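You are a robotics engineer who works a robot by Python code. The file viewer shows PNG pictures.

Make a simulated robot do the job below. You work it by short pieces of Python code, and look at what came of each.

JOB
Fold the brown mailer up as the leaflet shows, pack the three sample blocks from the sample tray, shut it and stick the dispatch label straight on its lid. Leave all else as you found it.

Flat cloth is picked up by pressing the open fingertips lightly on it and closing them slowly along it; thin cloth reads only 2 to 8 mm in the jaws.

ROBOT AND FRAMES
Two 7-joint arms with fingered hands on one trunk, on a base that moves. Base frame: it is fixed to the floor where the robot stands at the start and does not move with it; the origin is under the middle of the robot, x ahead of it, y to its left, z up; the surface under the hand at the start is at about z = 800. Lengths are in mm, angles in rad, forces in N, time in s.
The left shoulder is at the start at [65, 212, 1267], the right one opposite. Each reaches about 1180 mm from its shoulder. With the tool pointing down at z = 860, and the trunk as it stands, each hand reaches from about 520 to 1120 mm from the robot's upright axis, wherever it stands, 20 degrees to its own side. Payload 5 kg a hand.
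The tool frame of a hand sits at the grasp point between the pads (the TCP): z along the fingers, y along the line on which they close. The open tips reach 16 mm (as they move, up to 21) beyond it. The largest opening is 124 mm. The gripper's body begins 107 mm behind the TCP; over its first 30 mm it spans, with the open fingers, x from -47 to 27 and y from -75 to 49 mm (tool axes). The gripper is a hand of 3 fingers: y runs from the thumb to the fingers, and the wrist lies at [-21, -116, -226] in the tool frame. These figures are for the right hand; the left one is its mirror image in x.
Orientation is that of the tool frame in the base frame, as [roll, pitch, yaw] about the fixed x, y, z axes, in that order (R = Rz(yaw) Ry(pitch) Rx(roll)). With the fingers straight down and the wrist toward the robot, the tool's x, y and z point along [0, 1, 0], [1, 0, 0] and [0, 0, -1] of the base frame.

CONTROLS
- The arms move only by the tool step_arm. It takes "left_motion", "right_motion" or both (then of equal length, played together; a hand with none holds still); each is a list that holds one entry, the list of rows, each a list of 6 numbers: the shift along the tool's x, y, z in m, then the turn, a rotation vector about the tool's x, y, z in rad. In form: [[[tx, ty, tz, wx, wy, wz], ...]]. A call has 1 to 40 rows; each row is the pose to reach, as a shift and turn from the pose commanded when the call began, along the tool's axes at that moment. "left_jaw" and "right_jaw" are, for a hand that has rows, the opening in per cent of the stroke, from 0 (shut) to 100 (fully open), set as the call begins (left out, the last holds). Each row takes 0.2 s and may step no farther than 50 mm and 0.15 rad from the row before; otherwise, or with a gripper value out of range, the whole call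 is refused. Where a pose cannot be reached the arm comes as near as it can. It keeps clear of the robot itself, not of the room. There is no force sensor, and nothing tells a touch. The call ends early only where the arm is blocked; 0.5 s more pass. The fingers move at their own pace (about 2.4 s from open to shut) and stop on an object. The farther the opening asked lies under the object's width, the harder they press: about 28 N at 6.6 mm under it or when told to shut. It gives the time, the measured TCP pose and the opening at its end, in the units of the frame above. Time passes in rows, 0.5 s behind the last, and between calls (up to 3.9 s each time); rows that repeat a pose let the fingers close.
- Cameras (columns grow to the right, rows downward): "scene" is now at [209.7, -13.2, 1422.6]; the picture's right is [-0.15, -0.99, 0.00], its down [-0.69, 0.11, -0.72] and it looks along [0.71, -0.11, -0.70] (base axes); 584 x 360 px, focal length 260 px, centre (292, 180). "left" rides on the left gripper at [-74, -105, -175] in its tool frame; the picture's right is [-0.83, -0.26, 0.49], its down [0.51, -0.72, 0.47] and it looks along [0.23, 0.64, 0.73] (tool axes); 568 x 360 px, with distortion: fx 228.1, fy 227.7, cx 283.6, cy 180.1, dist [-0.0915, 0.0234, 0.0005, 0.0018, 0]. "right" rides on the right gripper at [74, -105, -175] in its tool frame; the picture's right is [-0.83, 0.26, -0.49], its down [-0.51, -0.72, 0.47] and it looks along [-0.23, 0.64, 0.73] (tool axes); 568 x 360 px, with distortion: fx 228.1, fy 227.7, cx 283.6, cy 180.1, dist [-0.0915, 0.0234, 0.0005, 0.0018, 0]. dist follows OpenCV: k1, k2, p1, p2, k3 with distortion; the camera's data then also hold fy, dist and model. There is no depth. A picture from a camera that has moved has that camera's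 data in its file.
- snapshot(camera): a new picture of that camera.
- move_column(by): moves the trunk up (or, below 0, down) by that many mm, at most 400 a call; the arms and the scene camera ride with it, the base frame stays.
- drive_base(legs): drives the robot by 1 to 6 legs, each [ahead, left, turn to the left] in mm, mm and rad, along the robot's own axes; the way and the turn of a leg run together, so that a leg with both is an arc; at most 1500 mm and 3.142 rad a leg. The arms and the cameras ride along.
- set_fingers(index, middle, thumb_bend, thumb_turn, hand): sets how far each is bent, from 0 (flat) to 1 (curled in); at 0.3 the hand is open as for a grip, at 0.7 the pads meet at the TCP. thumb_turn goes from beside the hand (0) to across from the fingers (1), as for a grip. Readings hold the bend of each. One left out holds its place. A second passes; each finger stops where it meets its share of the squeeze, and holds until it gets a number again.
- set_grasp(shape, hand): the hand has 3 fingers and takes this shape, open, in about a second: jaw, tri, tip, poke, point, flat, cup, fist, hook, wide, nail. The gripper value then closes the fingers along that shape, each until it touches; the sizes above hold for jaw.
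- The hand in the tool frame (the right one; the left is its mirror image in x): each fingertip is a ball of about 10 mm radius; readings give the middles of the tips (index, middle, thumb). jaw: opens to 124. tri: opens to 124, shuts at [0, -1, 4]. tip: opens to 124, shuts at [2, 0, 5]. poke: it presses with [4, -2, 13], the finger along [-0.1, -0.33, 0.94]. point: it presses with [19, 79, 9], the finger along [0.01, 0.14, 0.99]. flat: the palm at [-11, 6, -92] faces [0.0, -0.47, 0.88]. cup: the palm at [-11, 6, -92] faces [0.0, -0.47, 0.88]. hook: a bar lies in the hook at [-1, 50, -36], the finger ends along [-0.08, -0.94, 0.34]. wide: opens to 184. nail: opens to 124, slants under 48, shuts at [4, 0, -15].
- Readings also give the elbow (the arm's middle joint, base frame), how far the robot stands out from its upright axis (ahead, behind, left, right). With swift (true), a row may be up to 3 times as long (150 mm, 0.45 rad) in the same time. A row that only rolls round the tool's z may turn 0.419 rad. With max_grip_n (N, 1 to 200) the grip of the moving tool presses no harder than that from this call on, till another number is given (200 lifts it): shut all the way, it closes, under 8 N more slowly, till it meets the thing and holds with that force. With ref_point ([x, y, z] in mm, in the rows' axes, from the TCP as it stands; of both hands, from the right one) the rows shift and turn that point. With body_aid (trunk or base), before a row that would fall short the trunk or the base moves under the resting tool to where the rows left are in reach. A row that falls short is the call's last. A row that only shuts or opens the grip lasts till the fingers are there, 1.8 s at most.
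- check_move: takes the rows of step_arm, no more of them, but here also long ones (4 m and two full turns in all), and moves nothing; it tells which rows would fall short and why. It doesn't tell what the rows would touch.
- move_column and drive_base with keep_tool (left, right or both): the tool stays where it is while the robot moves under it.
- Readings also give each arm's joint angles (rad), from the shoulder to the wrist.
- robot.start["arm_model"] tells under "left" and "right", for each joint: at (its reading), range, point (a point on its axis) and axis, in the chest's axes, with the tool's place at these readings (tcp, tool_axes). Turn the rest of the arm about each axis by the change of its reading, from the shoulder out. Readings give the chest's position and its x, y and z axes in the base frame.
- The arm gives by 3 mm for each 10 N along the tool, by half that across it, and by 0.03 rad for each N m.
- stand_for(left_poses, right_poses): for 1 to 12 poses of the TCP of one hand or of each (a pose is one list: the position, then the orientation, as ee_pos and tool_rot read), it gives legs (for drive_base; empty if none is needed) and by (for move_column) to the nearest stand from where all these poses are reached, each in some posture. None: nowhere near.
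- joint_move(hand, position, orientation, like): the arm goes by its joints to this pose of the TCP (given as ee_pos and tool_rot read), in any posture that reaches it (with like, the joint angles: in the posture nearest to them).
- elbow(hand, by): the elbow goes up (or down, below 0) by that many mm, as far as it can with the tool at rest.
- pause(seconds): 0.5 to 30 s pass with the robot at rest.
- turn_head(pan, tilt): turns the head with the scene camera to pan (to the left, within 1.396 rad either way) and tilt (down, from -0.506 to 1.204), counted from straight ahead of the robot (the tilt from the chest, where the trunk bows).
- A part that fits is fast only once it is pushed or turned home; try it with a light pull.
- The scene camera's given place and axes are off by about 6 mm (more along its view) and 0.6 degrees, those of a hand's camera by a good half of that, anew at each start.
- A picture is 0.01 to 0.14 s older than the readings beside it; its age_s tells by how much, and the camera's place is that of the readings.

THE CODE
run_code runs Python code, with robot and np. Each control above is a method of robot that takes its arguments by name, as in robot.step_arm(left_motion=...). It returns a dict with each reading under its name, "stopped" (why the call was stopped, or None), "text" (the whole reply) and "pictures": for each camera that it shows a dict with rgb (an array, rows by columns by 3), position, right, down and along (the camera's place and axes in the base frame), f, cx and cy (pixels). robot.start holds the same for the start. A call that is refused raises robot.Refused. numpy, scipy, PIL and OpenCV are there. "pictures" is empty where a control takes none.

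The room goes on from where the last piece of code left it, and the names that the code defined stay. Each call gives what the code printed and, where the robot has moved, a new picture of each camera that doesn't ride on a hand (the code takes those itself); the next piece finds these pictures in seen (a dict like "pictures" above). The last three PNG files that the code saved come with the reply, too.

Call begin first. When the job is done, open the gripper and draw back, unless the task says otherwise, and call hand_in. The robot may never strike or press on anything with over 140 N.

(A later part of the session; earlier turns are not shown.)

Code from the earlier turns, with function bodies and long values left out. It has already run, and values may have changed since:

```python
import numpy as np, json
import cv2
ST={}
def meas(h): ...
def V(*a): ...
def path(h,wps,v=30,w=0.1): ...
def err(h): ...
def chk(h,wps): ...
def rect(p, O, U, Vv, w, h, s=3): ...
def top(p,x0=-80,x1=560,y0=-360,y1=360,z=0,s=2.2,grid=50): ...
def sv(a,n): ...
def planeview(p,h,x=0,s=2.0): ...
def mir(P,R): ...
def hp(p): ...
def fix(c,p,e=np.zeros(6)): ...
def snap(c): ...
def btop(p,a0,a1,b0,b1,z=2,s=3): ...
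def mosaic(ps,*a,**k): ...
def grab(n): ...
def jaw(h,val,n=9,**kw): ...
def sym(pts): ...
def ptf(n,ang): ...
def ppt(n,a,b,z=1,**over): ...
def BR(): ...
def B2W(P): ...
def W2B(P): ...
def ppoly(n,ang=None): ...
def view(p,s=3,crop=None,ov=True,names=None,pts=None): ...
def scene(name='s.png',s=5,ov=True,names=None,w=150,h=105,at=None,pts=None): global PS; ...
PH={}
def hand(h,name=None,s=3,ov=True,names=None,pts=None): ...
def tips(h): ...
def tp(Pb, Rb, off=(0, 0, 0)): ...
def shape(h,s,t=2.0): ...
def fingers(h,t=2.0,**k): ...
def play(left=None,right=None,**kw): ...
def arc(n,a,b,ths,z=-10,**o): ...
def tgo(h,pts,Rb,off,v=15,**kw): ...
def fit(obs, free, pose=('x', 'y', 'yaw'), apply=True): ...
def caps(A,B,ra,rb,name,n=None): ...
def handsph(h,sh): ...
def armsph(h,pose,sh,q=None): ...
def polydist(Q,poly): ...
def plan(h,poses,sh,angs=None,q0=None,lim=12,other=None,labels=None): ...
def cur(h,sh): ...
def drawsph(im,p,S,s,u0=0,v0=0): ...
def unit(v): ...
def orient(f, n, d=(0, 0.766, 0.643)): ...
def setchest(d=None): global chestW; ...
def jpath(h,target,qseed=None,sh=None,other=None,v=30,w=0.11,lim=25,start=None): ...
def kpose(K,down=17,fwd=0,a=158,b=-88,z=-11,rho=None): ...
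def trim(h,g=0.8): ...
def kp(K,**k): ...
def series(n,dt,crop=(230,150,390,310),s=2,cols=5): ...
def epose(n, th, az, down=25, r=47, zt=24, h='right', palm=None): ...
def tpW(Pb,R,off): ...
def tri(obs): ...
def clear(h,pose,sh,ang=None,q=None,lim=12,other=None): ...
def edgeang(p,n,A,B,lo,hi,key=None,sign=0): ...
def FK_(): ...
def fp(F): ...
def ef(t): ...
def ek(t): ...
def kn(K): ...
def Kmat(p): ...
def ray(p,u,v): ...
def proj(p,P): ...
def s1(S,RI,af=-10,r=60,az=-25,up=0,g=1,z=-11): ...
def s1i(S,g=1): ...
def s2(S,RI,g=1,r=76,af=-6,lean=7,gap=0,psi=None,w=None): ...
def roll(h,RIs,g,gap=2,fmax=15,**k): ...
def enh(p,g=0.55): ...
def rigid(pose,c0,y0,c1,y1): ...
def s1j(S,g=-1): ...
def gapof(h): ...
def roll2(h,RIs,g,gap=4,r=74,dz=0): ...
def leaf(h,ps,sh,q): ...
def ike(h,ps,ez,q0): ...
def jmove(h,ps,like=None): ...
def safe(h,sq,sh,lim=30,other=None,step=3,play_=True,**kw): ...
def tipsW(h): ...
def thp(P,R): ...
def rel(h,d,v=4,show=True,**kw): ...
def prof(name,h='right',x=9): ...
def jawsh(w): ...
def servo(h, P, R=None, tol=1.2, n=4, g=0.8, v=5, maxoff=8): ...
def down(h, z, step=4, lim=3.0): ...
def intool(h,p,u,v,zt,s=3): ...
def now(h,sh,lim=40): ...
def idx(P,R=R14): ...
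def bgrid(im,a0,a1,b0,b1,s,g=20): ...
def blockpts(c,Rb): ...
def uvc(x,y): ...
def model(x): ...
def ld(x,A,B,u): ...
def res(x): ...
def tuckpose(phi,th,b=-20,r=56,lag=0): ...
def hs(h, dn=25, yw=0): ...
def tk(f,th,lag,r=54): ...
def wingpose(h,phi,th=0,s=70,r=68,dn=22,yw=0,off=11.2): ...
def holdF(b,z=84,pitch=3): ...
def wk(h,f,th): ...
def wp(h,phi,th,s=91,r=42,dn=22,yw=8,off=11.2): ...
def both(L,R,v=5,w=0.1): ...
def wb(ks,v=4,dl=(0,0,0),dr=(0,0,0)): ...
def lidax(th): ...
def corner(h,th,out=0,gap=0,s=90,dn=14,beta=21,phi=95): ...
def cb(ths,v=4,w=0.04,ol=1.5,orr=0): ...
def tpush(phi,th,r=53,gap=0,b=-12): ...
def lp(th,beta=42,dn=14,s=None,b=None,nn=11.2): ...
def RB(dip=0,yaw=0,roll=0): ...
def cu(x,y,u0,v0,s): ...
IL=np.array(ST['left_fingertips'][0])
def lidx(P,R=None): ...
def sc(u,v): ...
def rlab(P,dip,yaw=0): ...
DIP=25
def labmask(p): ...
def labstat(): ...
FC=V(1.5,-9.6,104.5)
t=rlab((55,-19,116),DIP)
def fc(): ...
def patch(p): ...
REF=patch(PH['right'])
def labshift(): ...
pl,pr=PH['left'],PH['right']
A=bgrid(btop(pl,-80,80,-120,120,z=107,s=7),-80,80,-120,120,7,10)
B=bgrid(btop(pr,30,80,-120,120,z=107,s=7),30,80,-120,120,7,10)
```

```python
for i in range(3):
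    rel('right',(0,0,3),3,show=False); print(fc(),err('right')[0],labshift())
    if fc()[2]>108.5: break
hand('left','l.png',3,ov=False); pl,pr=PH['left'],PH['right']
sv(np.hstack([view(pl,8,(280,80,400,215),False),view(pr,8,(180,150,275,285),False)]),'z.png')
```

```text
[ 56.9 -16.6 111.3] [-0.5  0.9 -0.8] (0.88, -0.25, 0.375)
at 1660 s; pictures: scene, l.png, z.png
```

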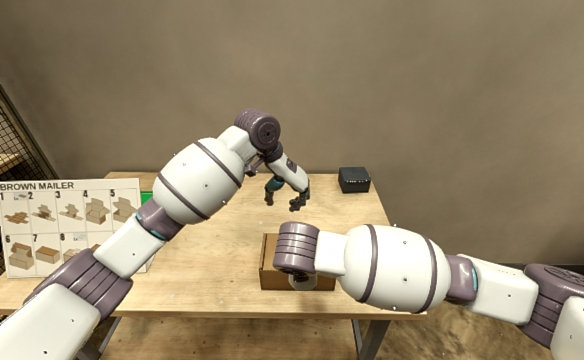

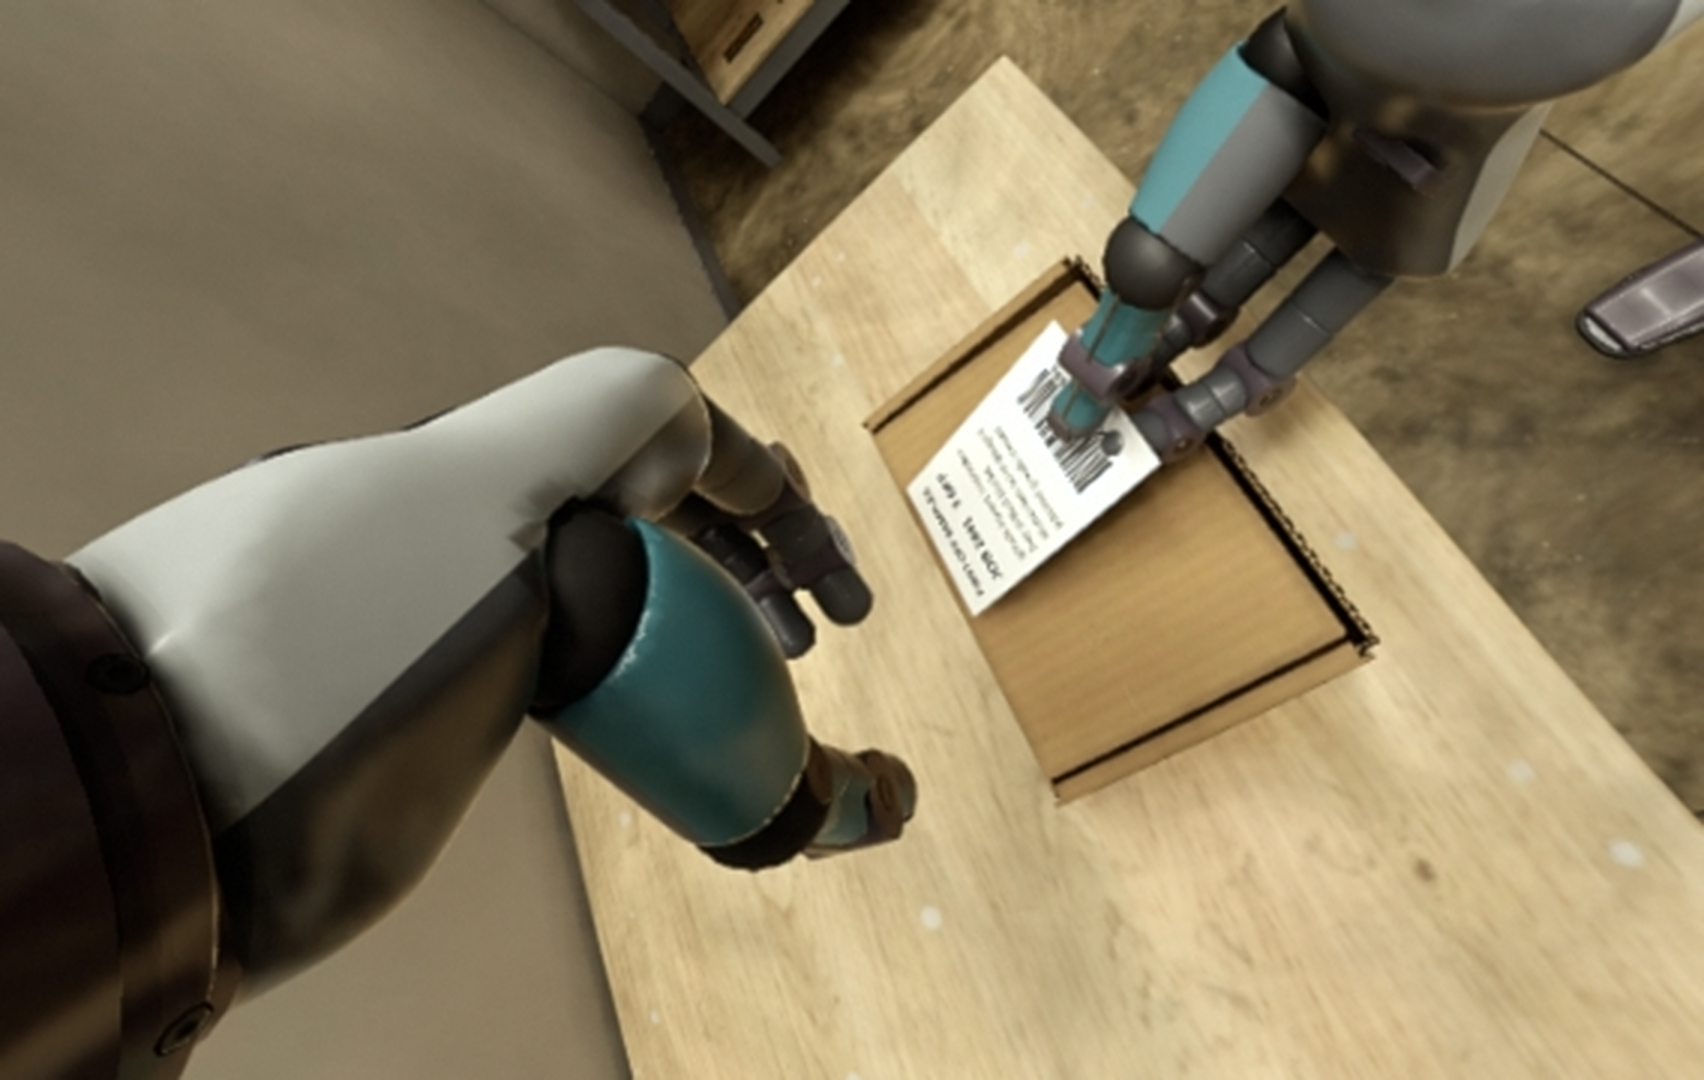

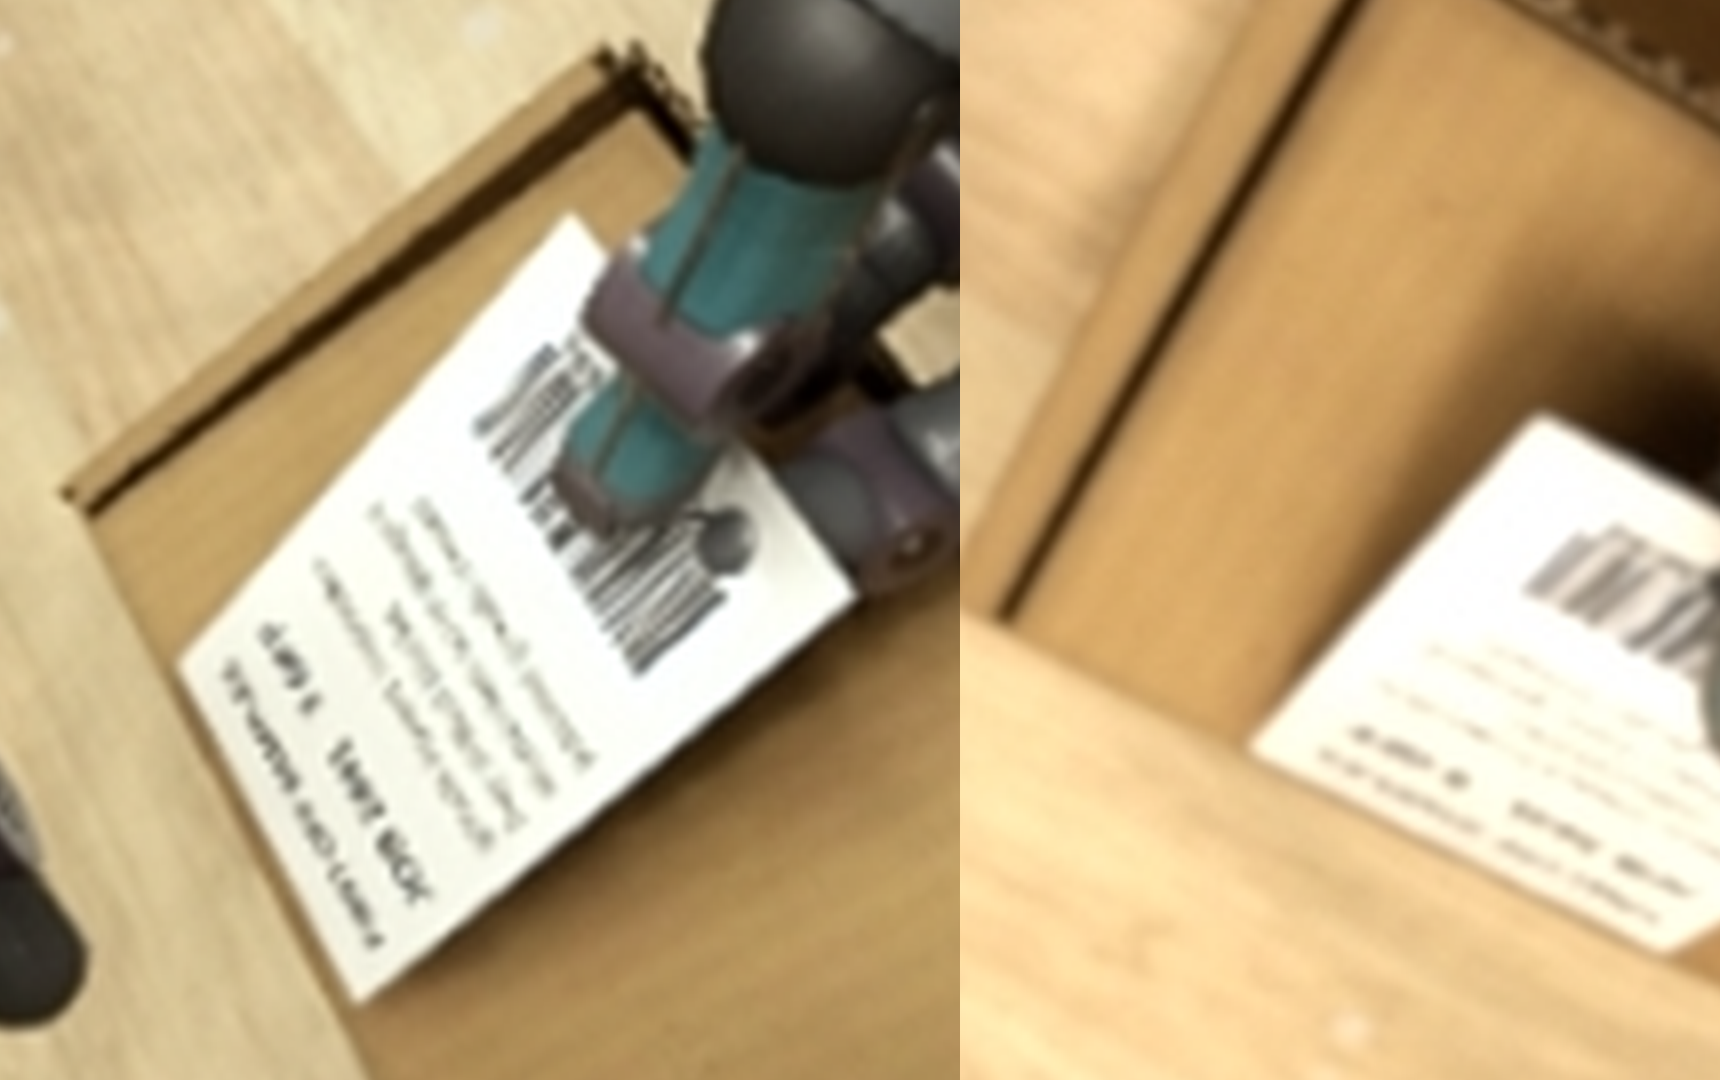

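```python
rel('right',(-4.5,0,0),2,show=False); print(fc(),err('right')[0],labshift())
for i in range(5):
    rel('right',(0,0,-1.5),2,show=False); s_=labshift(); print(fc(),err('right')[0],s_)
    if fc()[2]<106.3: break
now('right','shut',15); print(ST['right_bend'],ST['right_fingertips'],err('right'))
pl=PH['left']=snap('left'); pr=PH['right']
A=bgrid(btop(pl,-80,80,-120,120,z=107,s=7),-80,80,-120,120,7,10)
B=bgrid(btop(pr,30,80,-120,120,z=107,s=7),30,80,-120,120,7,10)
sv(np.vstack([B,A]),'t.png')
```

```text
[ 51.8 -18.  110. ] [-1.  -0.3 -2.1] (0.92, -0.25, 0.375)
[ 52.1 -19.4 108.5] [-0.7 -1.6 -2.1] (0.92, -0.25, 0.375)
[ 53.3 -18.1 106. ] [ 0.5 -0.4 -3.1] (0.93, -0.125, 1.25)
right [  79. -141.  141.] el [-160. -552.  307.] F/mid2:10 L/mid2:13 T/mid2:13
[0.71, 0.71, 0.7, 1.0] [[8.8, 5.8, 3.6], [-15.4, 5.5, 4.2], [0.2, -10.4, 2.3]] (array([ 0.5, -0.4, -3.1]), array([-0.2, -0.1, -0.3]))
at 1662 s; pictures: scene, t.png
```

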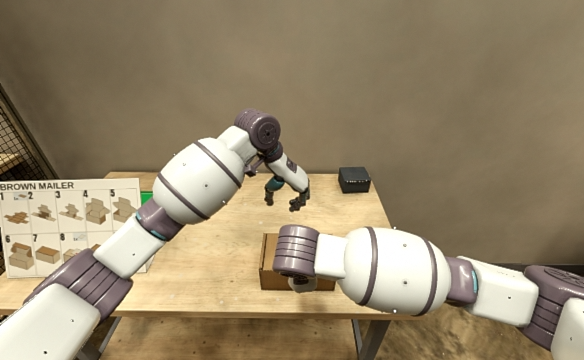

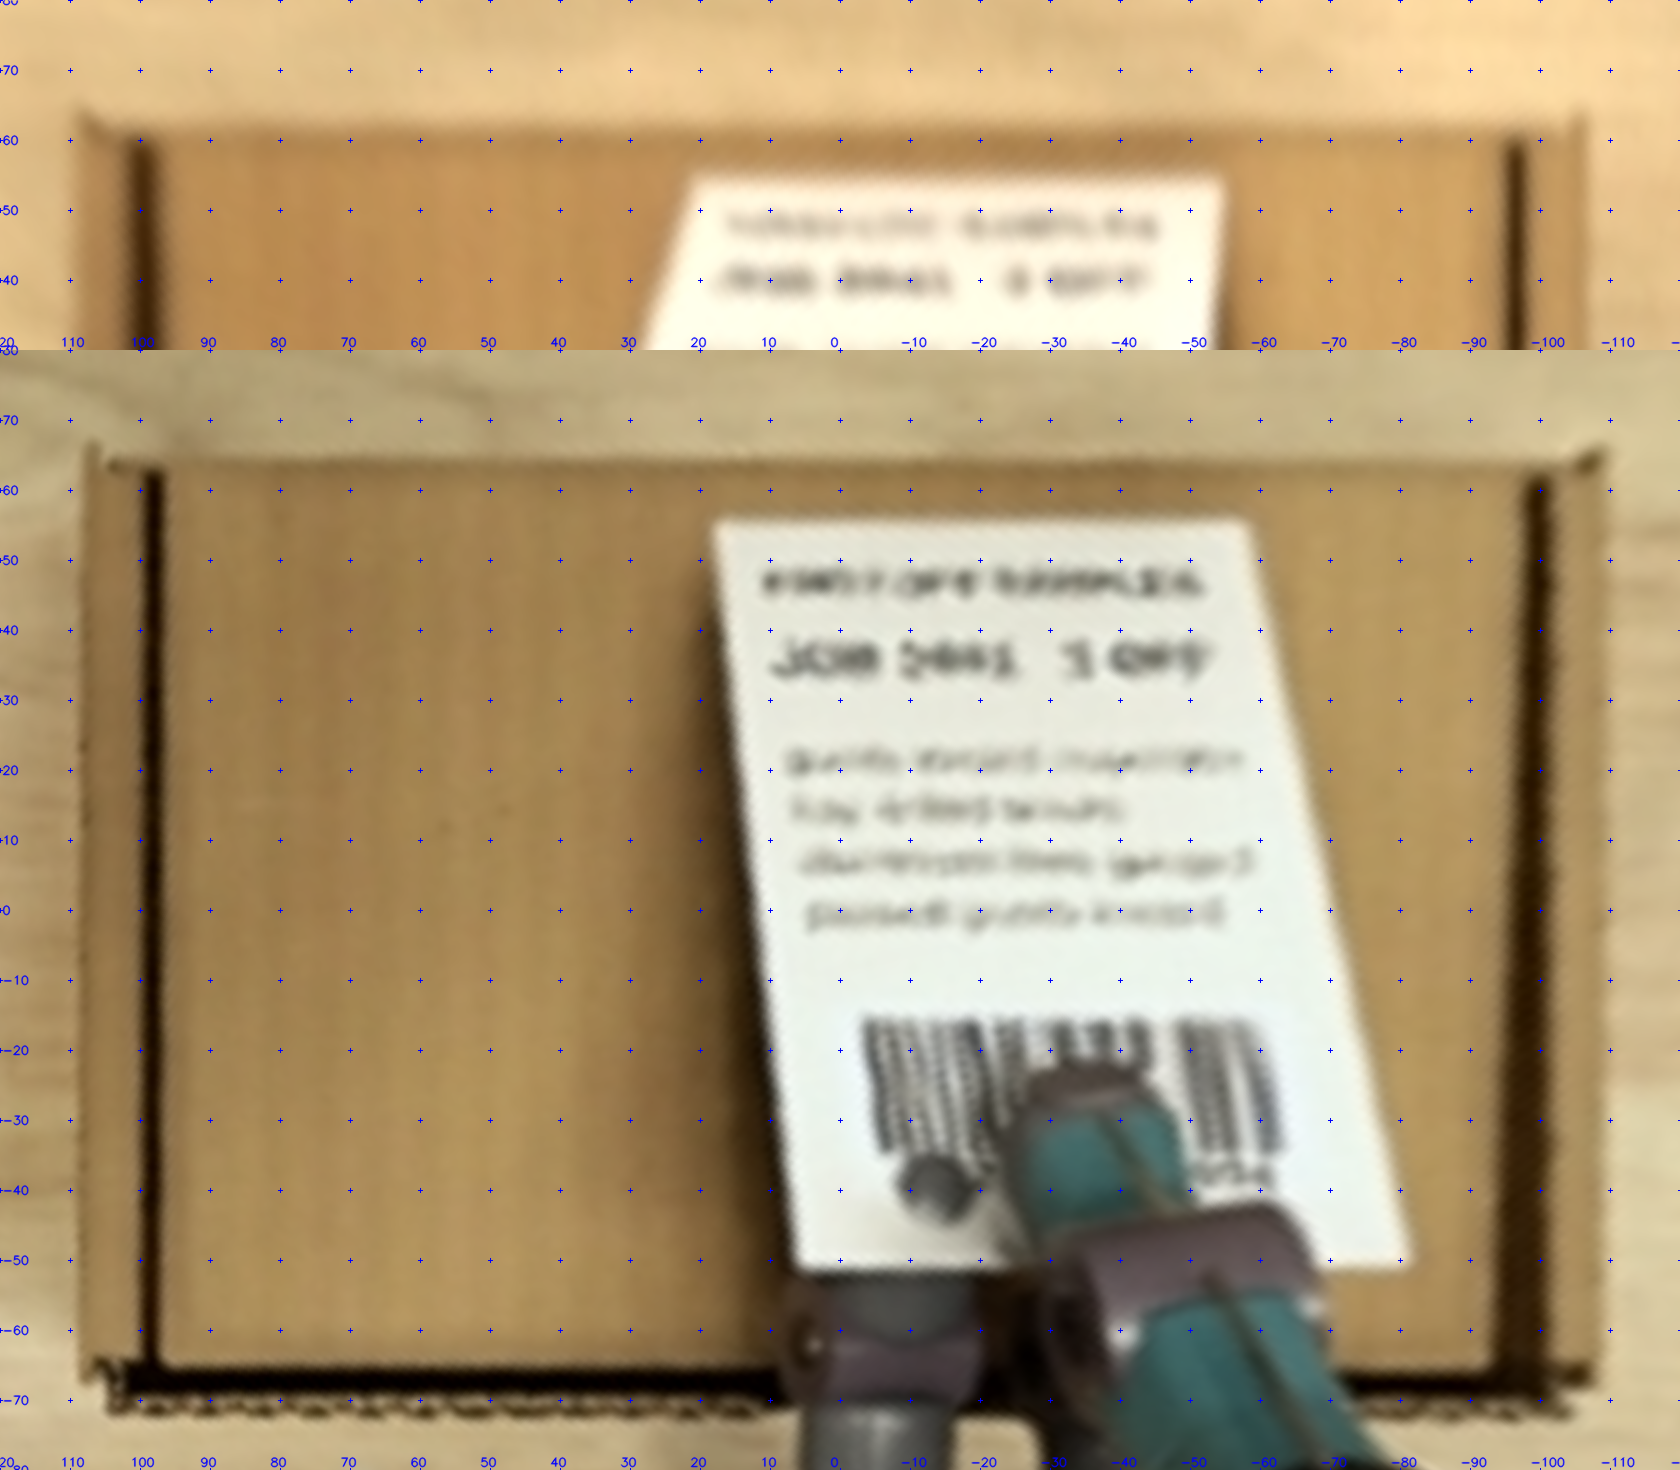

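```python
oth=cur('right','shut')
plan('left',[lidx((47,-19,200)),lidx((47,-19,160)),lidx((47,-19,130)),lidx((47,-19,118))],jawsh(44),lim=20,other=oth)
print(IL, ST['left_fingertips'])
sq=path('left',[lidx((50,-19,190)),lidx((47,-19,135))],v=12)
ok=safe('left',sq,jawsh(44),lim=12,other=oth)
print(tips('left').round(1))
hand('left','l.png',3,ov=False); hand('right','r.png',3,ov=False)
```

```text
0 e0 [ 1.2  0.3 -0.8  1.6  1.  -1.6 -0.7] el [-132.  233.  289.] 
1 e0 [ 1.2  0.3 -0.8  1.6  1.  -1.6 -0.7] el [-143.  235.  272.] 
2 e0 [ 1.2  0.3 -0.9  1.6  1.  -1.5 -0.7] el [-152.  235.  261.] L/idx3:15 K/mid3:20 L/mid3:20
3 e0 [ 1.1  0.3 -0.9  1.6  1.  -1.5 -0.7] el [-155.  235.  256.] L/idx3:3 K/mid3:8 L/mid3:8 K/idx3:14
[-8.  32.6  4.7] [[-8.0, 32.6, 4.7], [15.5, 31.6, 4.6], [-0.3, -33.2, 4.3]]
left P [ 175.9 -115.4  148.9] err [-1.1 -1.5 -1. ] [-0.1  0.  -0. ] w 44.1 q [1.154, 0.342, -0.852, 1.585, 0.967, -1.517, -0.737]
elbow [-154.  237.  259.]
[[ 45.9 -20.5 134.1]
 [ 68.8 -19.6 139.3]
 [ 49.6  42.7 153.7]]
at 1665 s; pictures: scene, l.png, r.png
```

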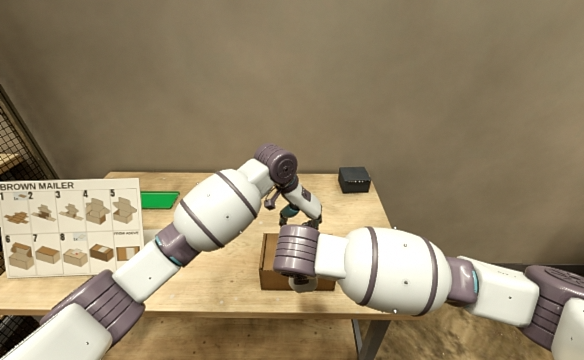

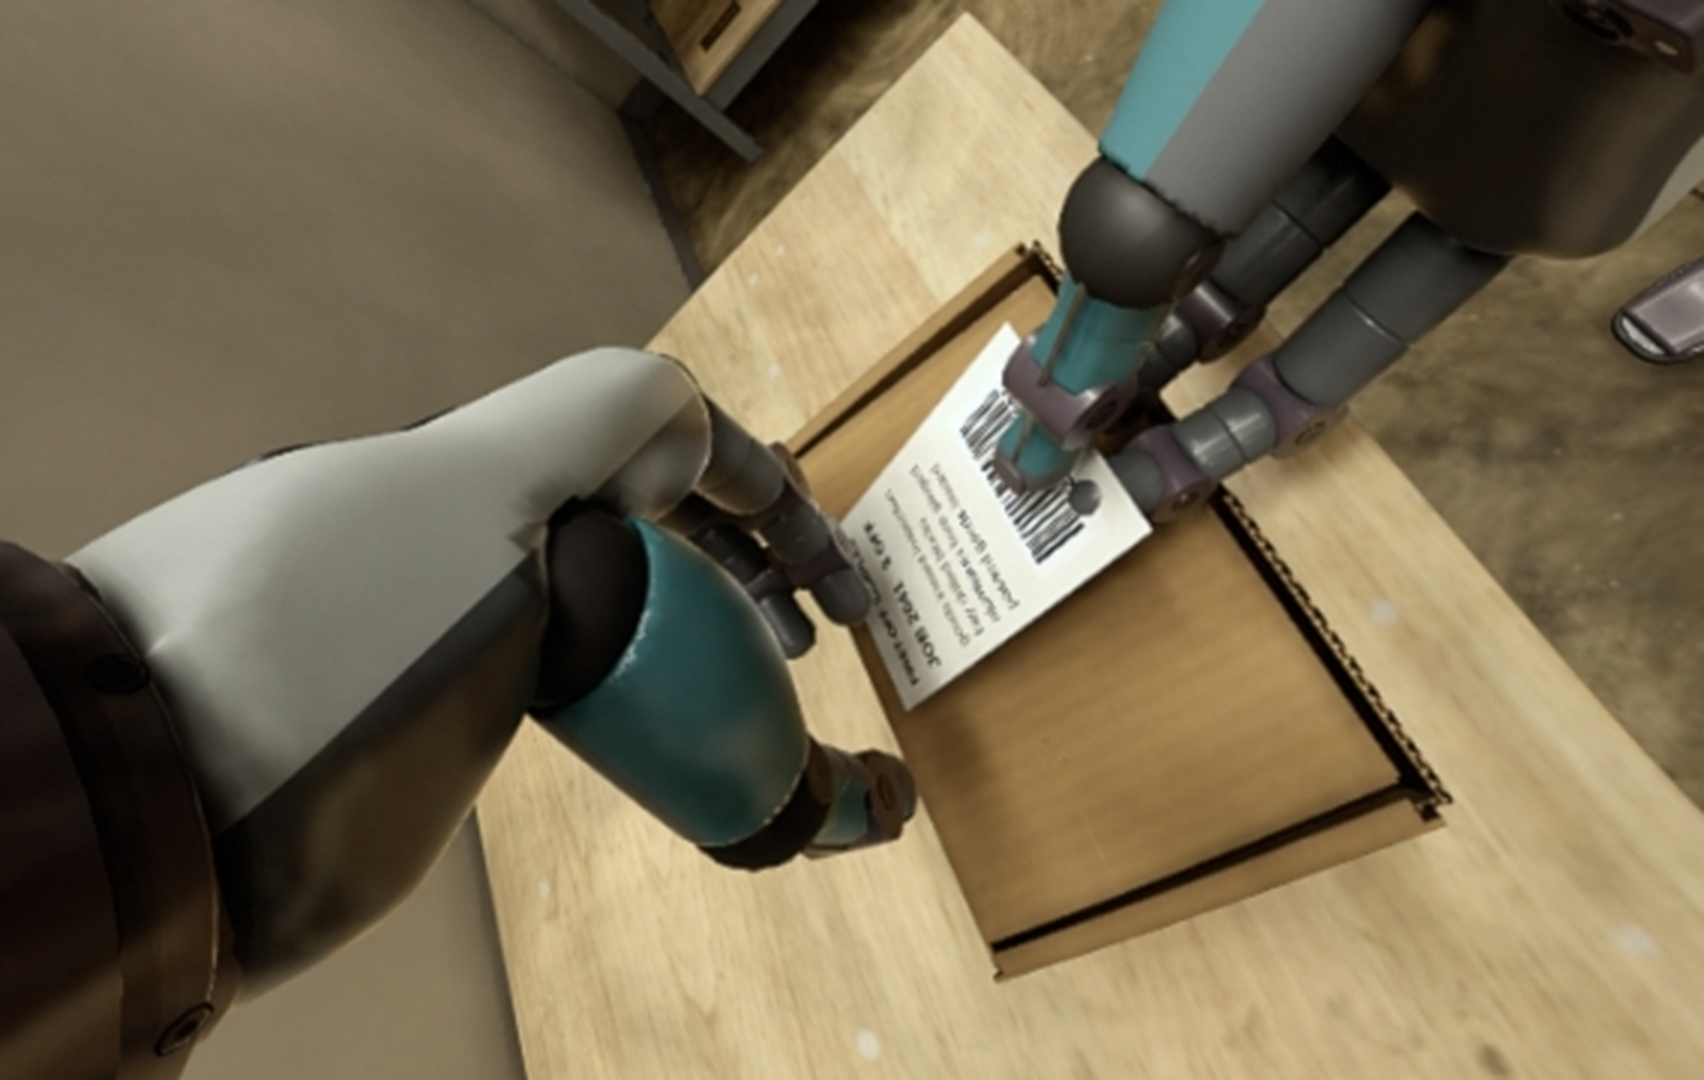

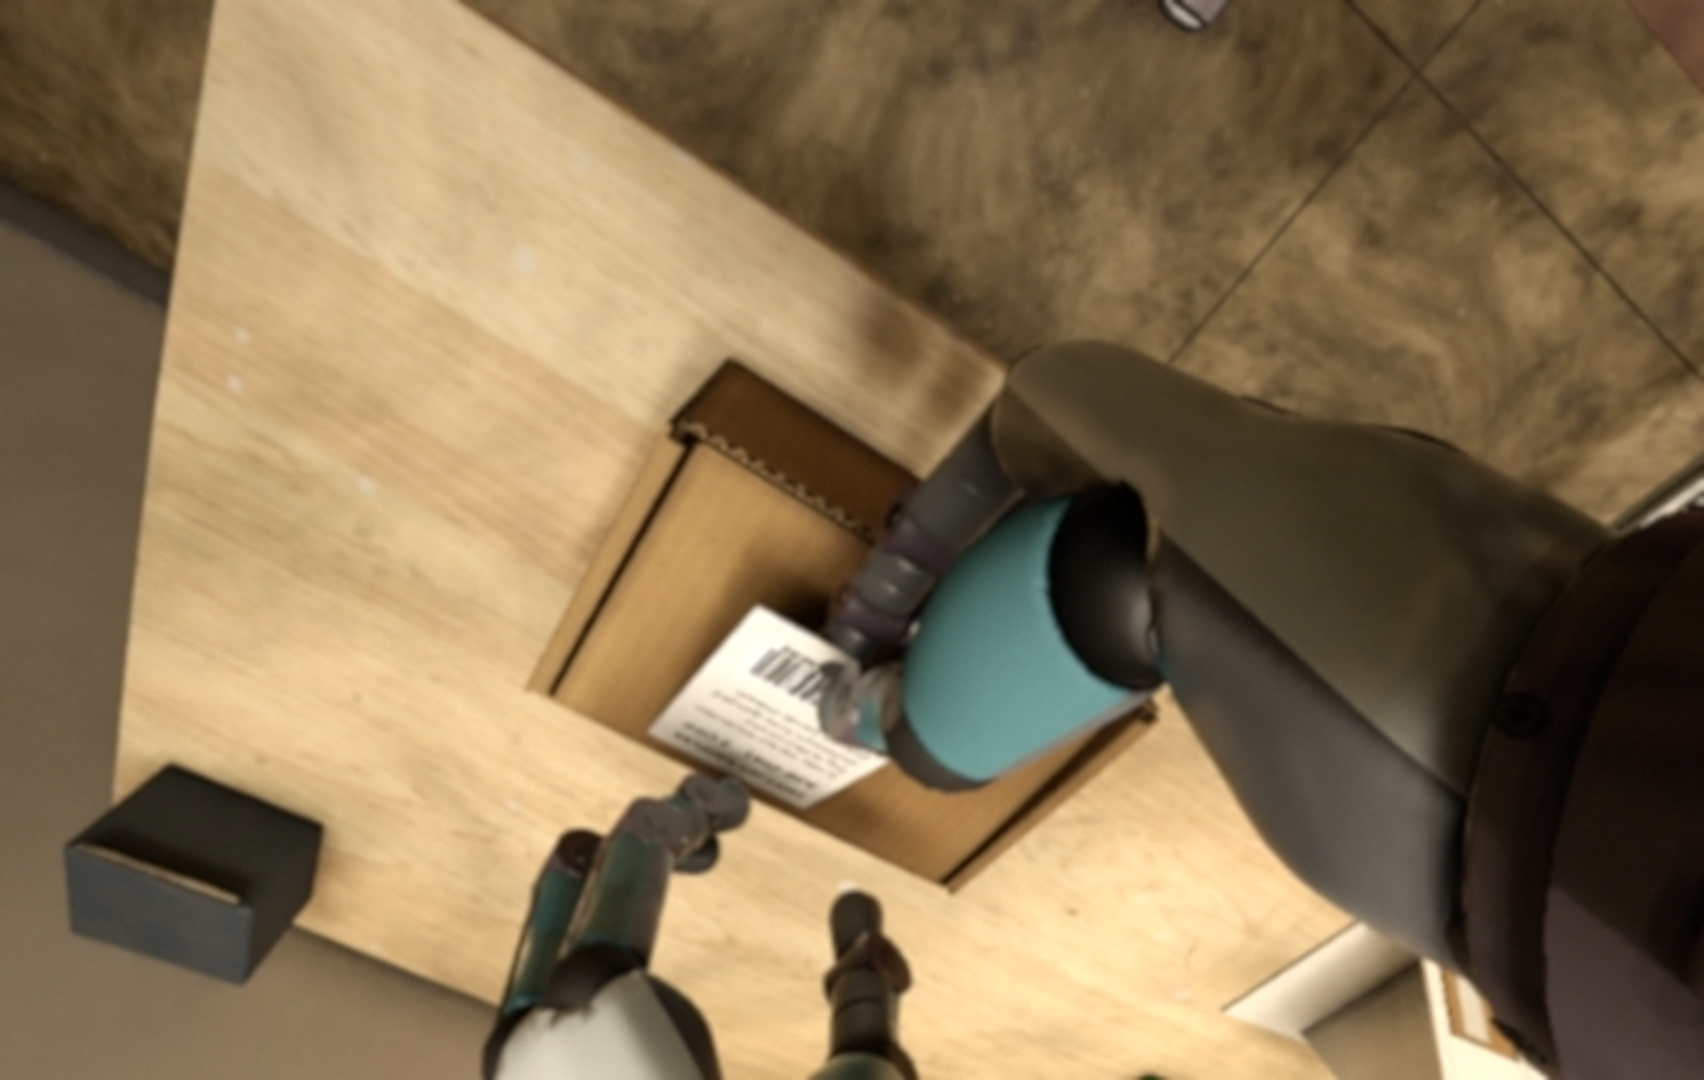

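```python
pl,pr=PH['left'],PH['right']
print('idx',W2B(tri([(pl,846,598,3),(pr,724,805,3)])).round(1),'FL',W2B(tri([(pl,907,710,3),(pr,802,808,3)])).round(1))
rel('left',(0,1,-7),3,show=False); print(tips('left')[0].round(1),err('left')[0])
for i in range(7):
    rel('left',(0,0,-2),2,show=False); print(tips('left')[0].round(1),err('left')[0],ST['left_fingertips'][0],'R',fc(),ST['right_fingertips'])
    if err('left')[0][2]>0.8 or tips('left')[0][2]<117: break
hand('left','l.png',3,ov=False); hand('right','r.png',3,ov=False)
```

```text
idx [ 45.  -19.3 131.9] FL [ 55.1  19.  106.1]
[ 44.3 -19.3 126.5] [-2.7 -1.2 -1.6]
[ 45.2 -18.9 124.2] [-1.8 -0.8 -1.9] [-8.0, 32.6, 4.7] R [ 53.1 -18.7 106.2] [[8.8, 5.8, 3.6], [-15.4, 5.5, 4.2], [0.2, -10.4, 2.3]]
[ 47.5 -19.2 122.4] [ 0.5 -1.2 -1.7] [-8.0, 32.6, 4.7] R [ 53.1 -18.7 106.5] [[8.8, 5.8, 3.6], [-15.4, 5.5, 4.2], [0.2, -10.4, 2.3]]
[ 47.7 -17.4 122.5] [ 0.4 -1.1  0. ] [-7.6, 30.8, 4.9] R [ 52.8 -18.7 106.3] [[8.8, 5.8, 3.6], [-15.4, 5.5, 4.2], [0.2, -10.4, 2.3]]
[ 47.4 -17.3 121.6] [ 0. -1.  1.] [-7.6, 30.8, 4.9] R [ 53.2 -18.6 106.2] [[8.8, 5.8, 3.6], [-15.4, 5.5, 4.2], [0.2, -10.4, 2.3]]
at 1668 s; pictures: scene, l.png, r.png
```

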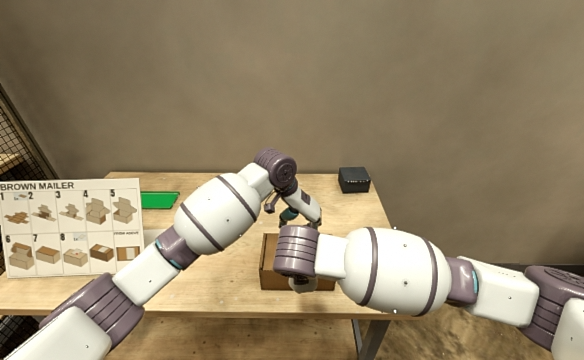

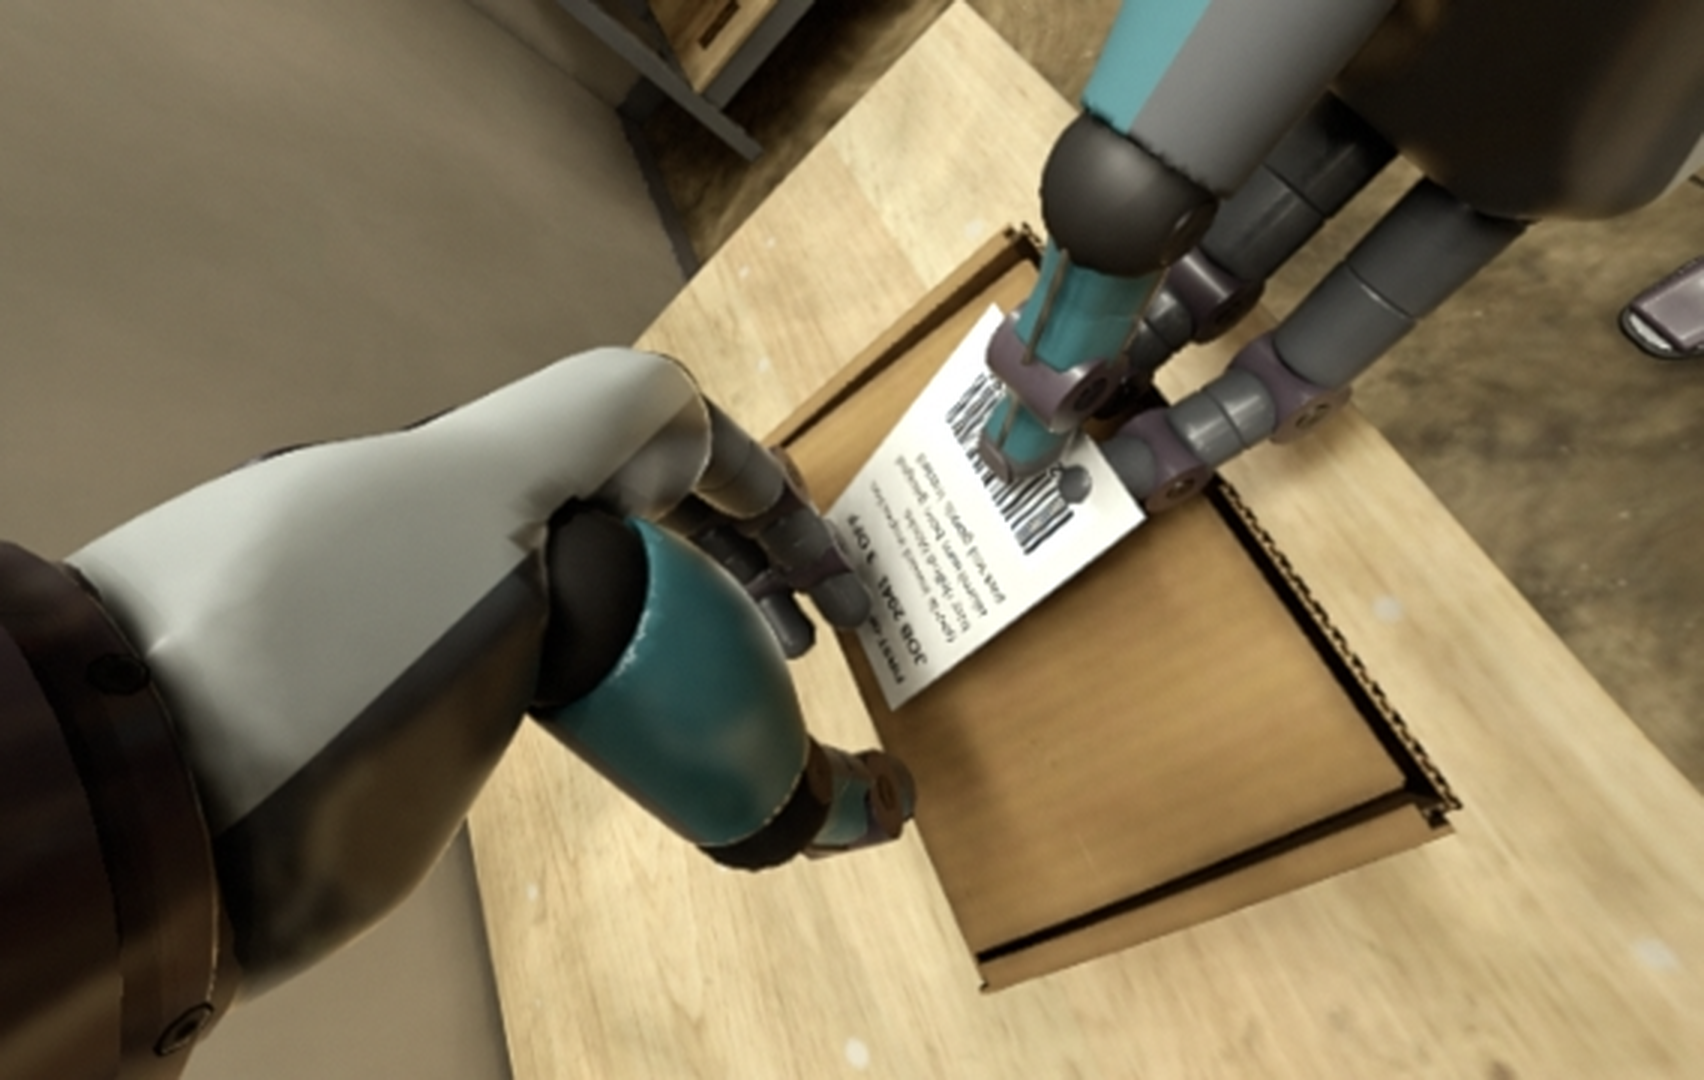

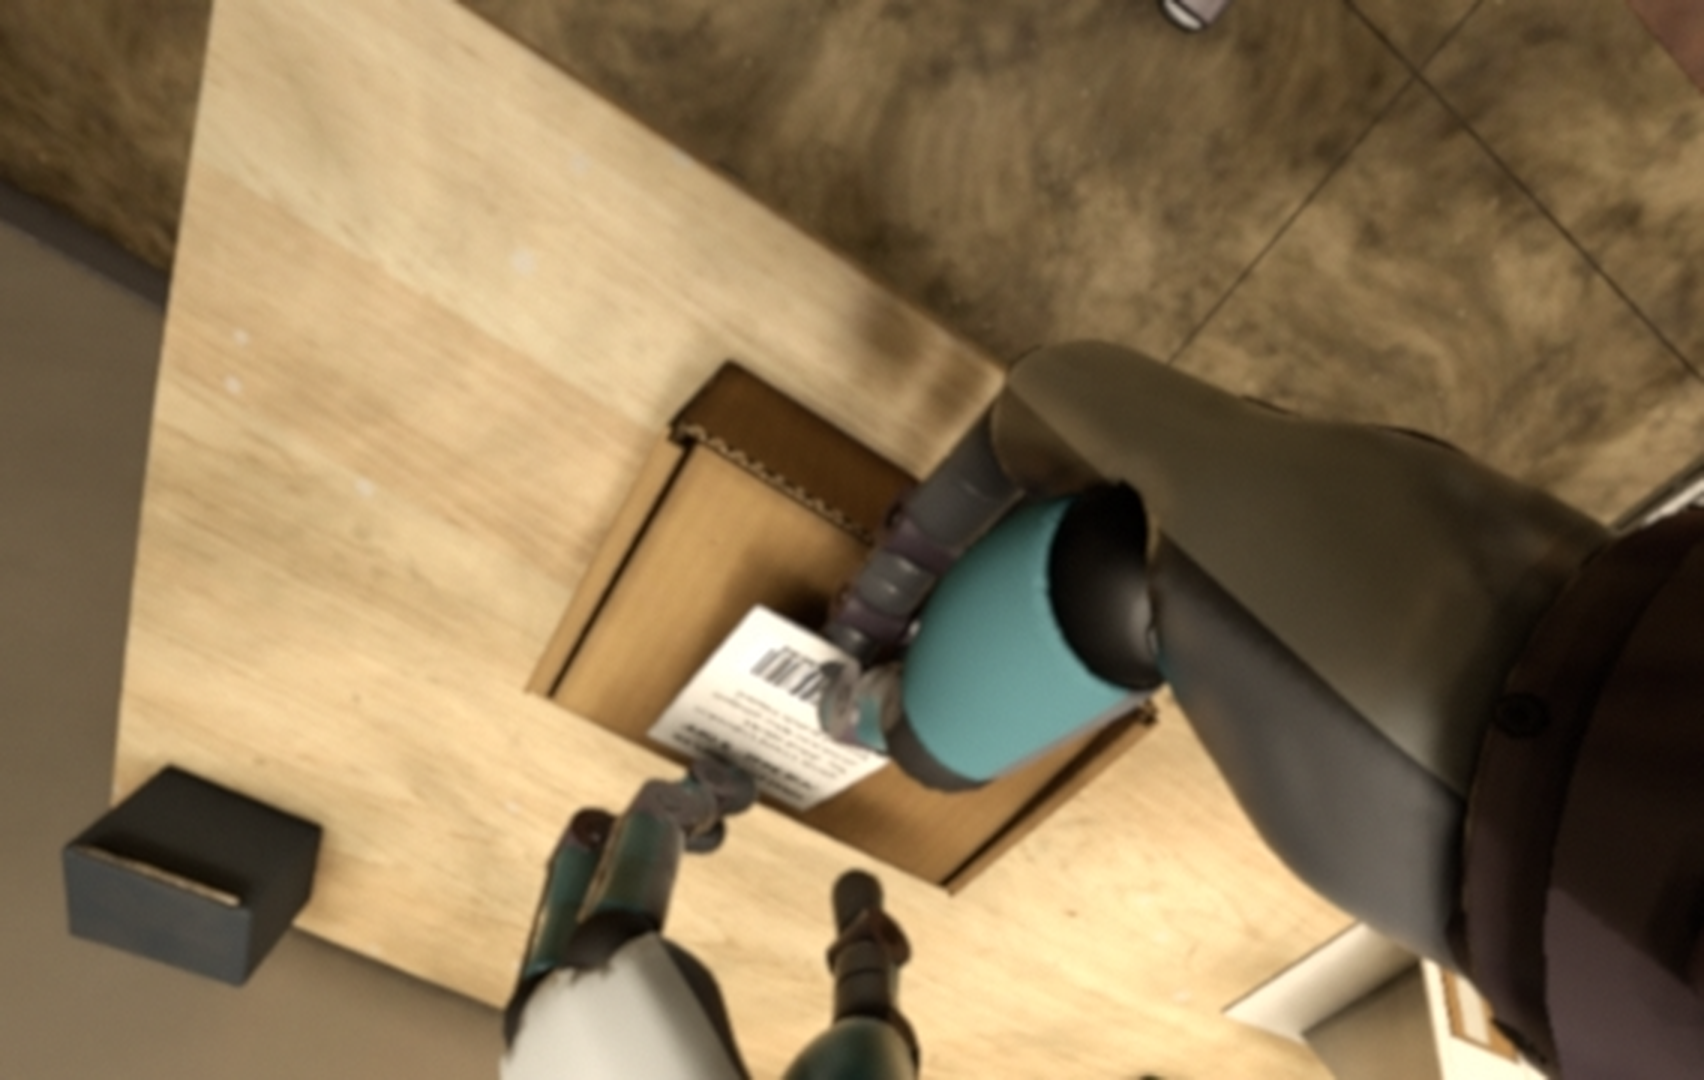

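```python
fingers('right',1.0,thumb_bend=0.57)
print(tips('right').round(1),tips('left')[0].round(1),err('left')[0],err('right')[0])
P0,R0=meas('right')
plan('right',[(P0+V(dx,0,dz),R0) for dx,dz in ((0,0),(-6,-1),(-12,-4),(-18,-8),(-24,-10),(-32,-10),(-60,0))],'shut',lim=20)
hand('left','l.png',3,ov=False); hand('right','r.png',3,ov=False)
```

```text
right [0.71, 0.71, 0.6, 1.0] [[9.1, 6.3, 5.6], [-16.0, 7.1, 5.0], [-2.0, -30.8, 2.3]]
[[-43.9 -26.  134.1]
 [-44.6  -0.9 133.5]
 [-31.3 -14.8 169.1]] [ 45.4 -17.3 121.1] [-1.3 -0.3  0.6] [-0.2 -1.2 -2.2]
0 e0 [ 1.3  0.6 -1.4  2.1  0.6 -1.6 -1.7] el [-162. -553.  305.] F/mid2:11 L/mid2:14 T/mid2:14 L/idx3:19 F/idx2:20
1 e0 [ 1.2  0.6 -1.4  2.1  0.6 -1.6 -1.7] el [-163. -553.  304.] F/mid2:11 L/mid2:14 T/mid2:14 F/idx3:18 L/idx3:19
2 e0 [ 1.2  0.6 -1.4  2.1  0.6 -1.6 -1.7] el [-165. -554.  302.] F/mid2:10 L/mid3:13 T/mid3:13 F/idx3:14 L/idx3:16 T/idx3:16
3 e0 [ 1.2  0.6 -1.4  2.1  0.6 -1.6 -1.7] el [-168. -555.  299.] F/idx3:9 F/mid3:9 L/mid3:11 T/mid3:11 L/idx3:12 T/idx3:12
4 e0 [ 1.2  0.6 -1.4  2.1  0.5 -1.6 -1.7] el [-169. -556.  297.] F/idx3:7 F/mid3:9 L/idx3:11 L/mid3:11 T/idx3:11 T/mid3:11
5 e0 [ 1.2  0.6 -1.4  2.2  0.5 -1.7 -1.7] el [-171. -556.  295.] F/idx3:8 F/mid3:11 L/idx3:15 L/mid3:15 T/idx3:15 T/mid3:15
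6 e0 [ 1.2  0.6 -1.4  2.2  0.5 -1.7 -1.7] el [-174. -558.  293.]
at 1670 s; pictures: scene, l.png, r.png
```

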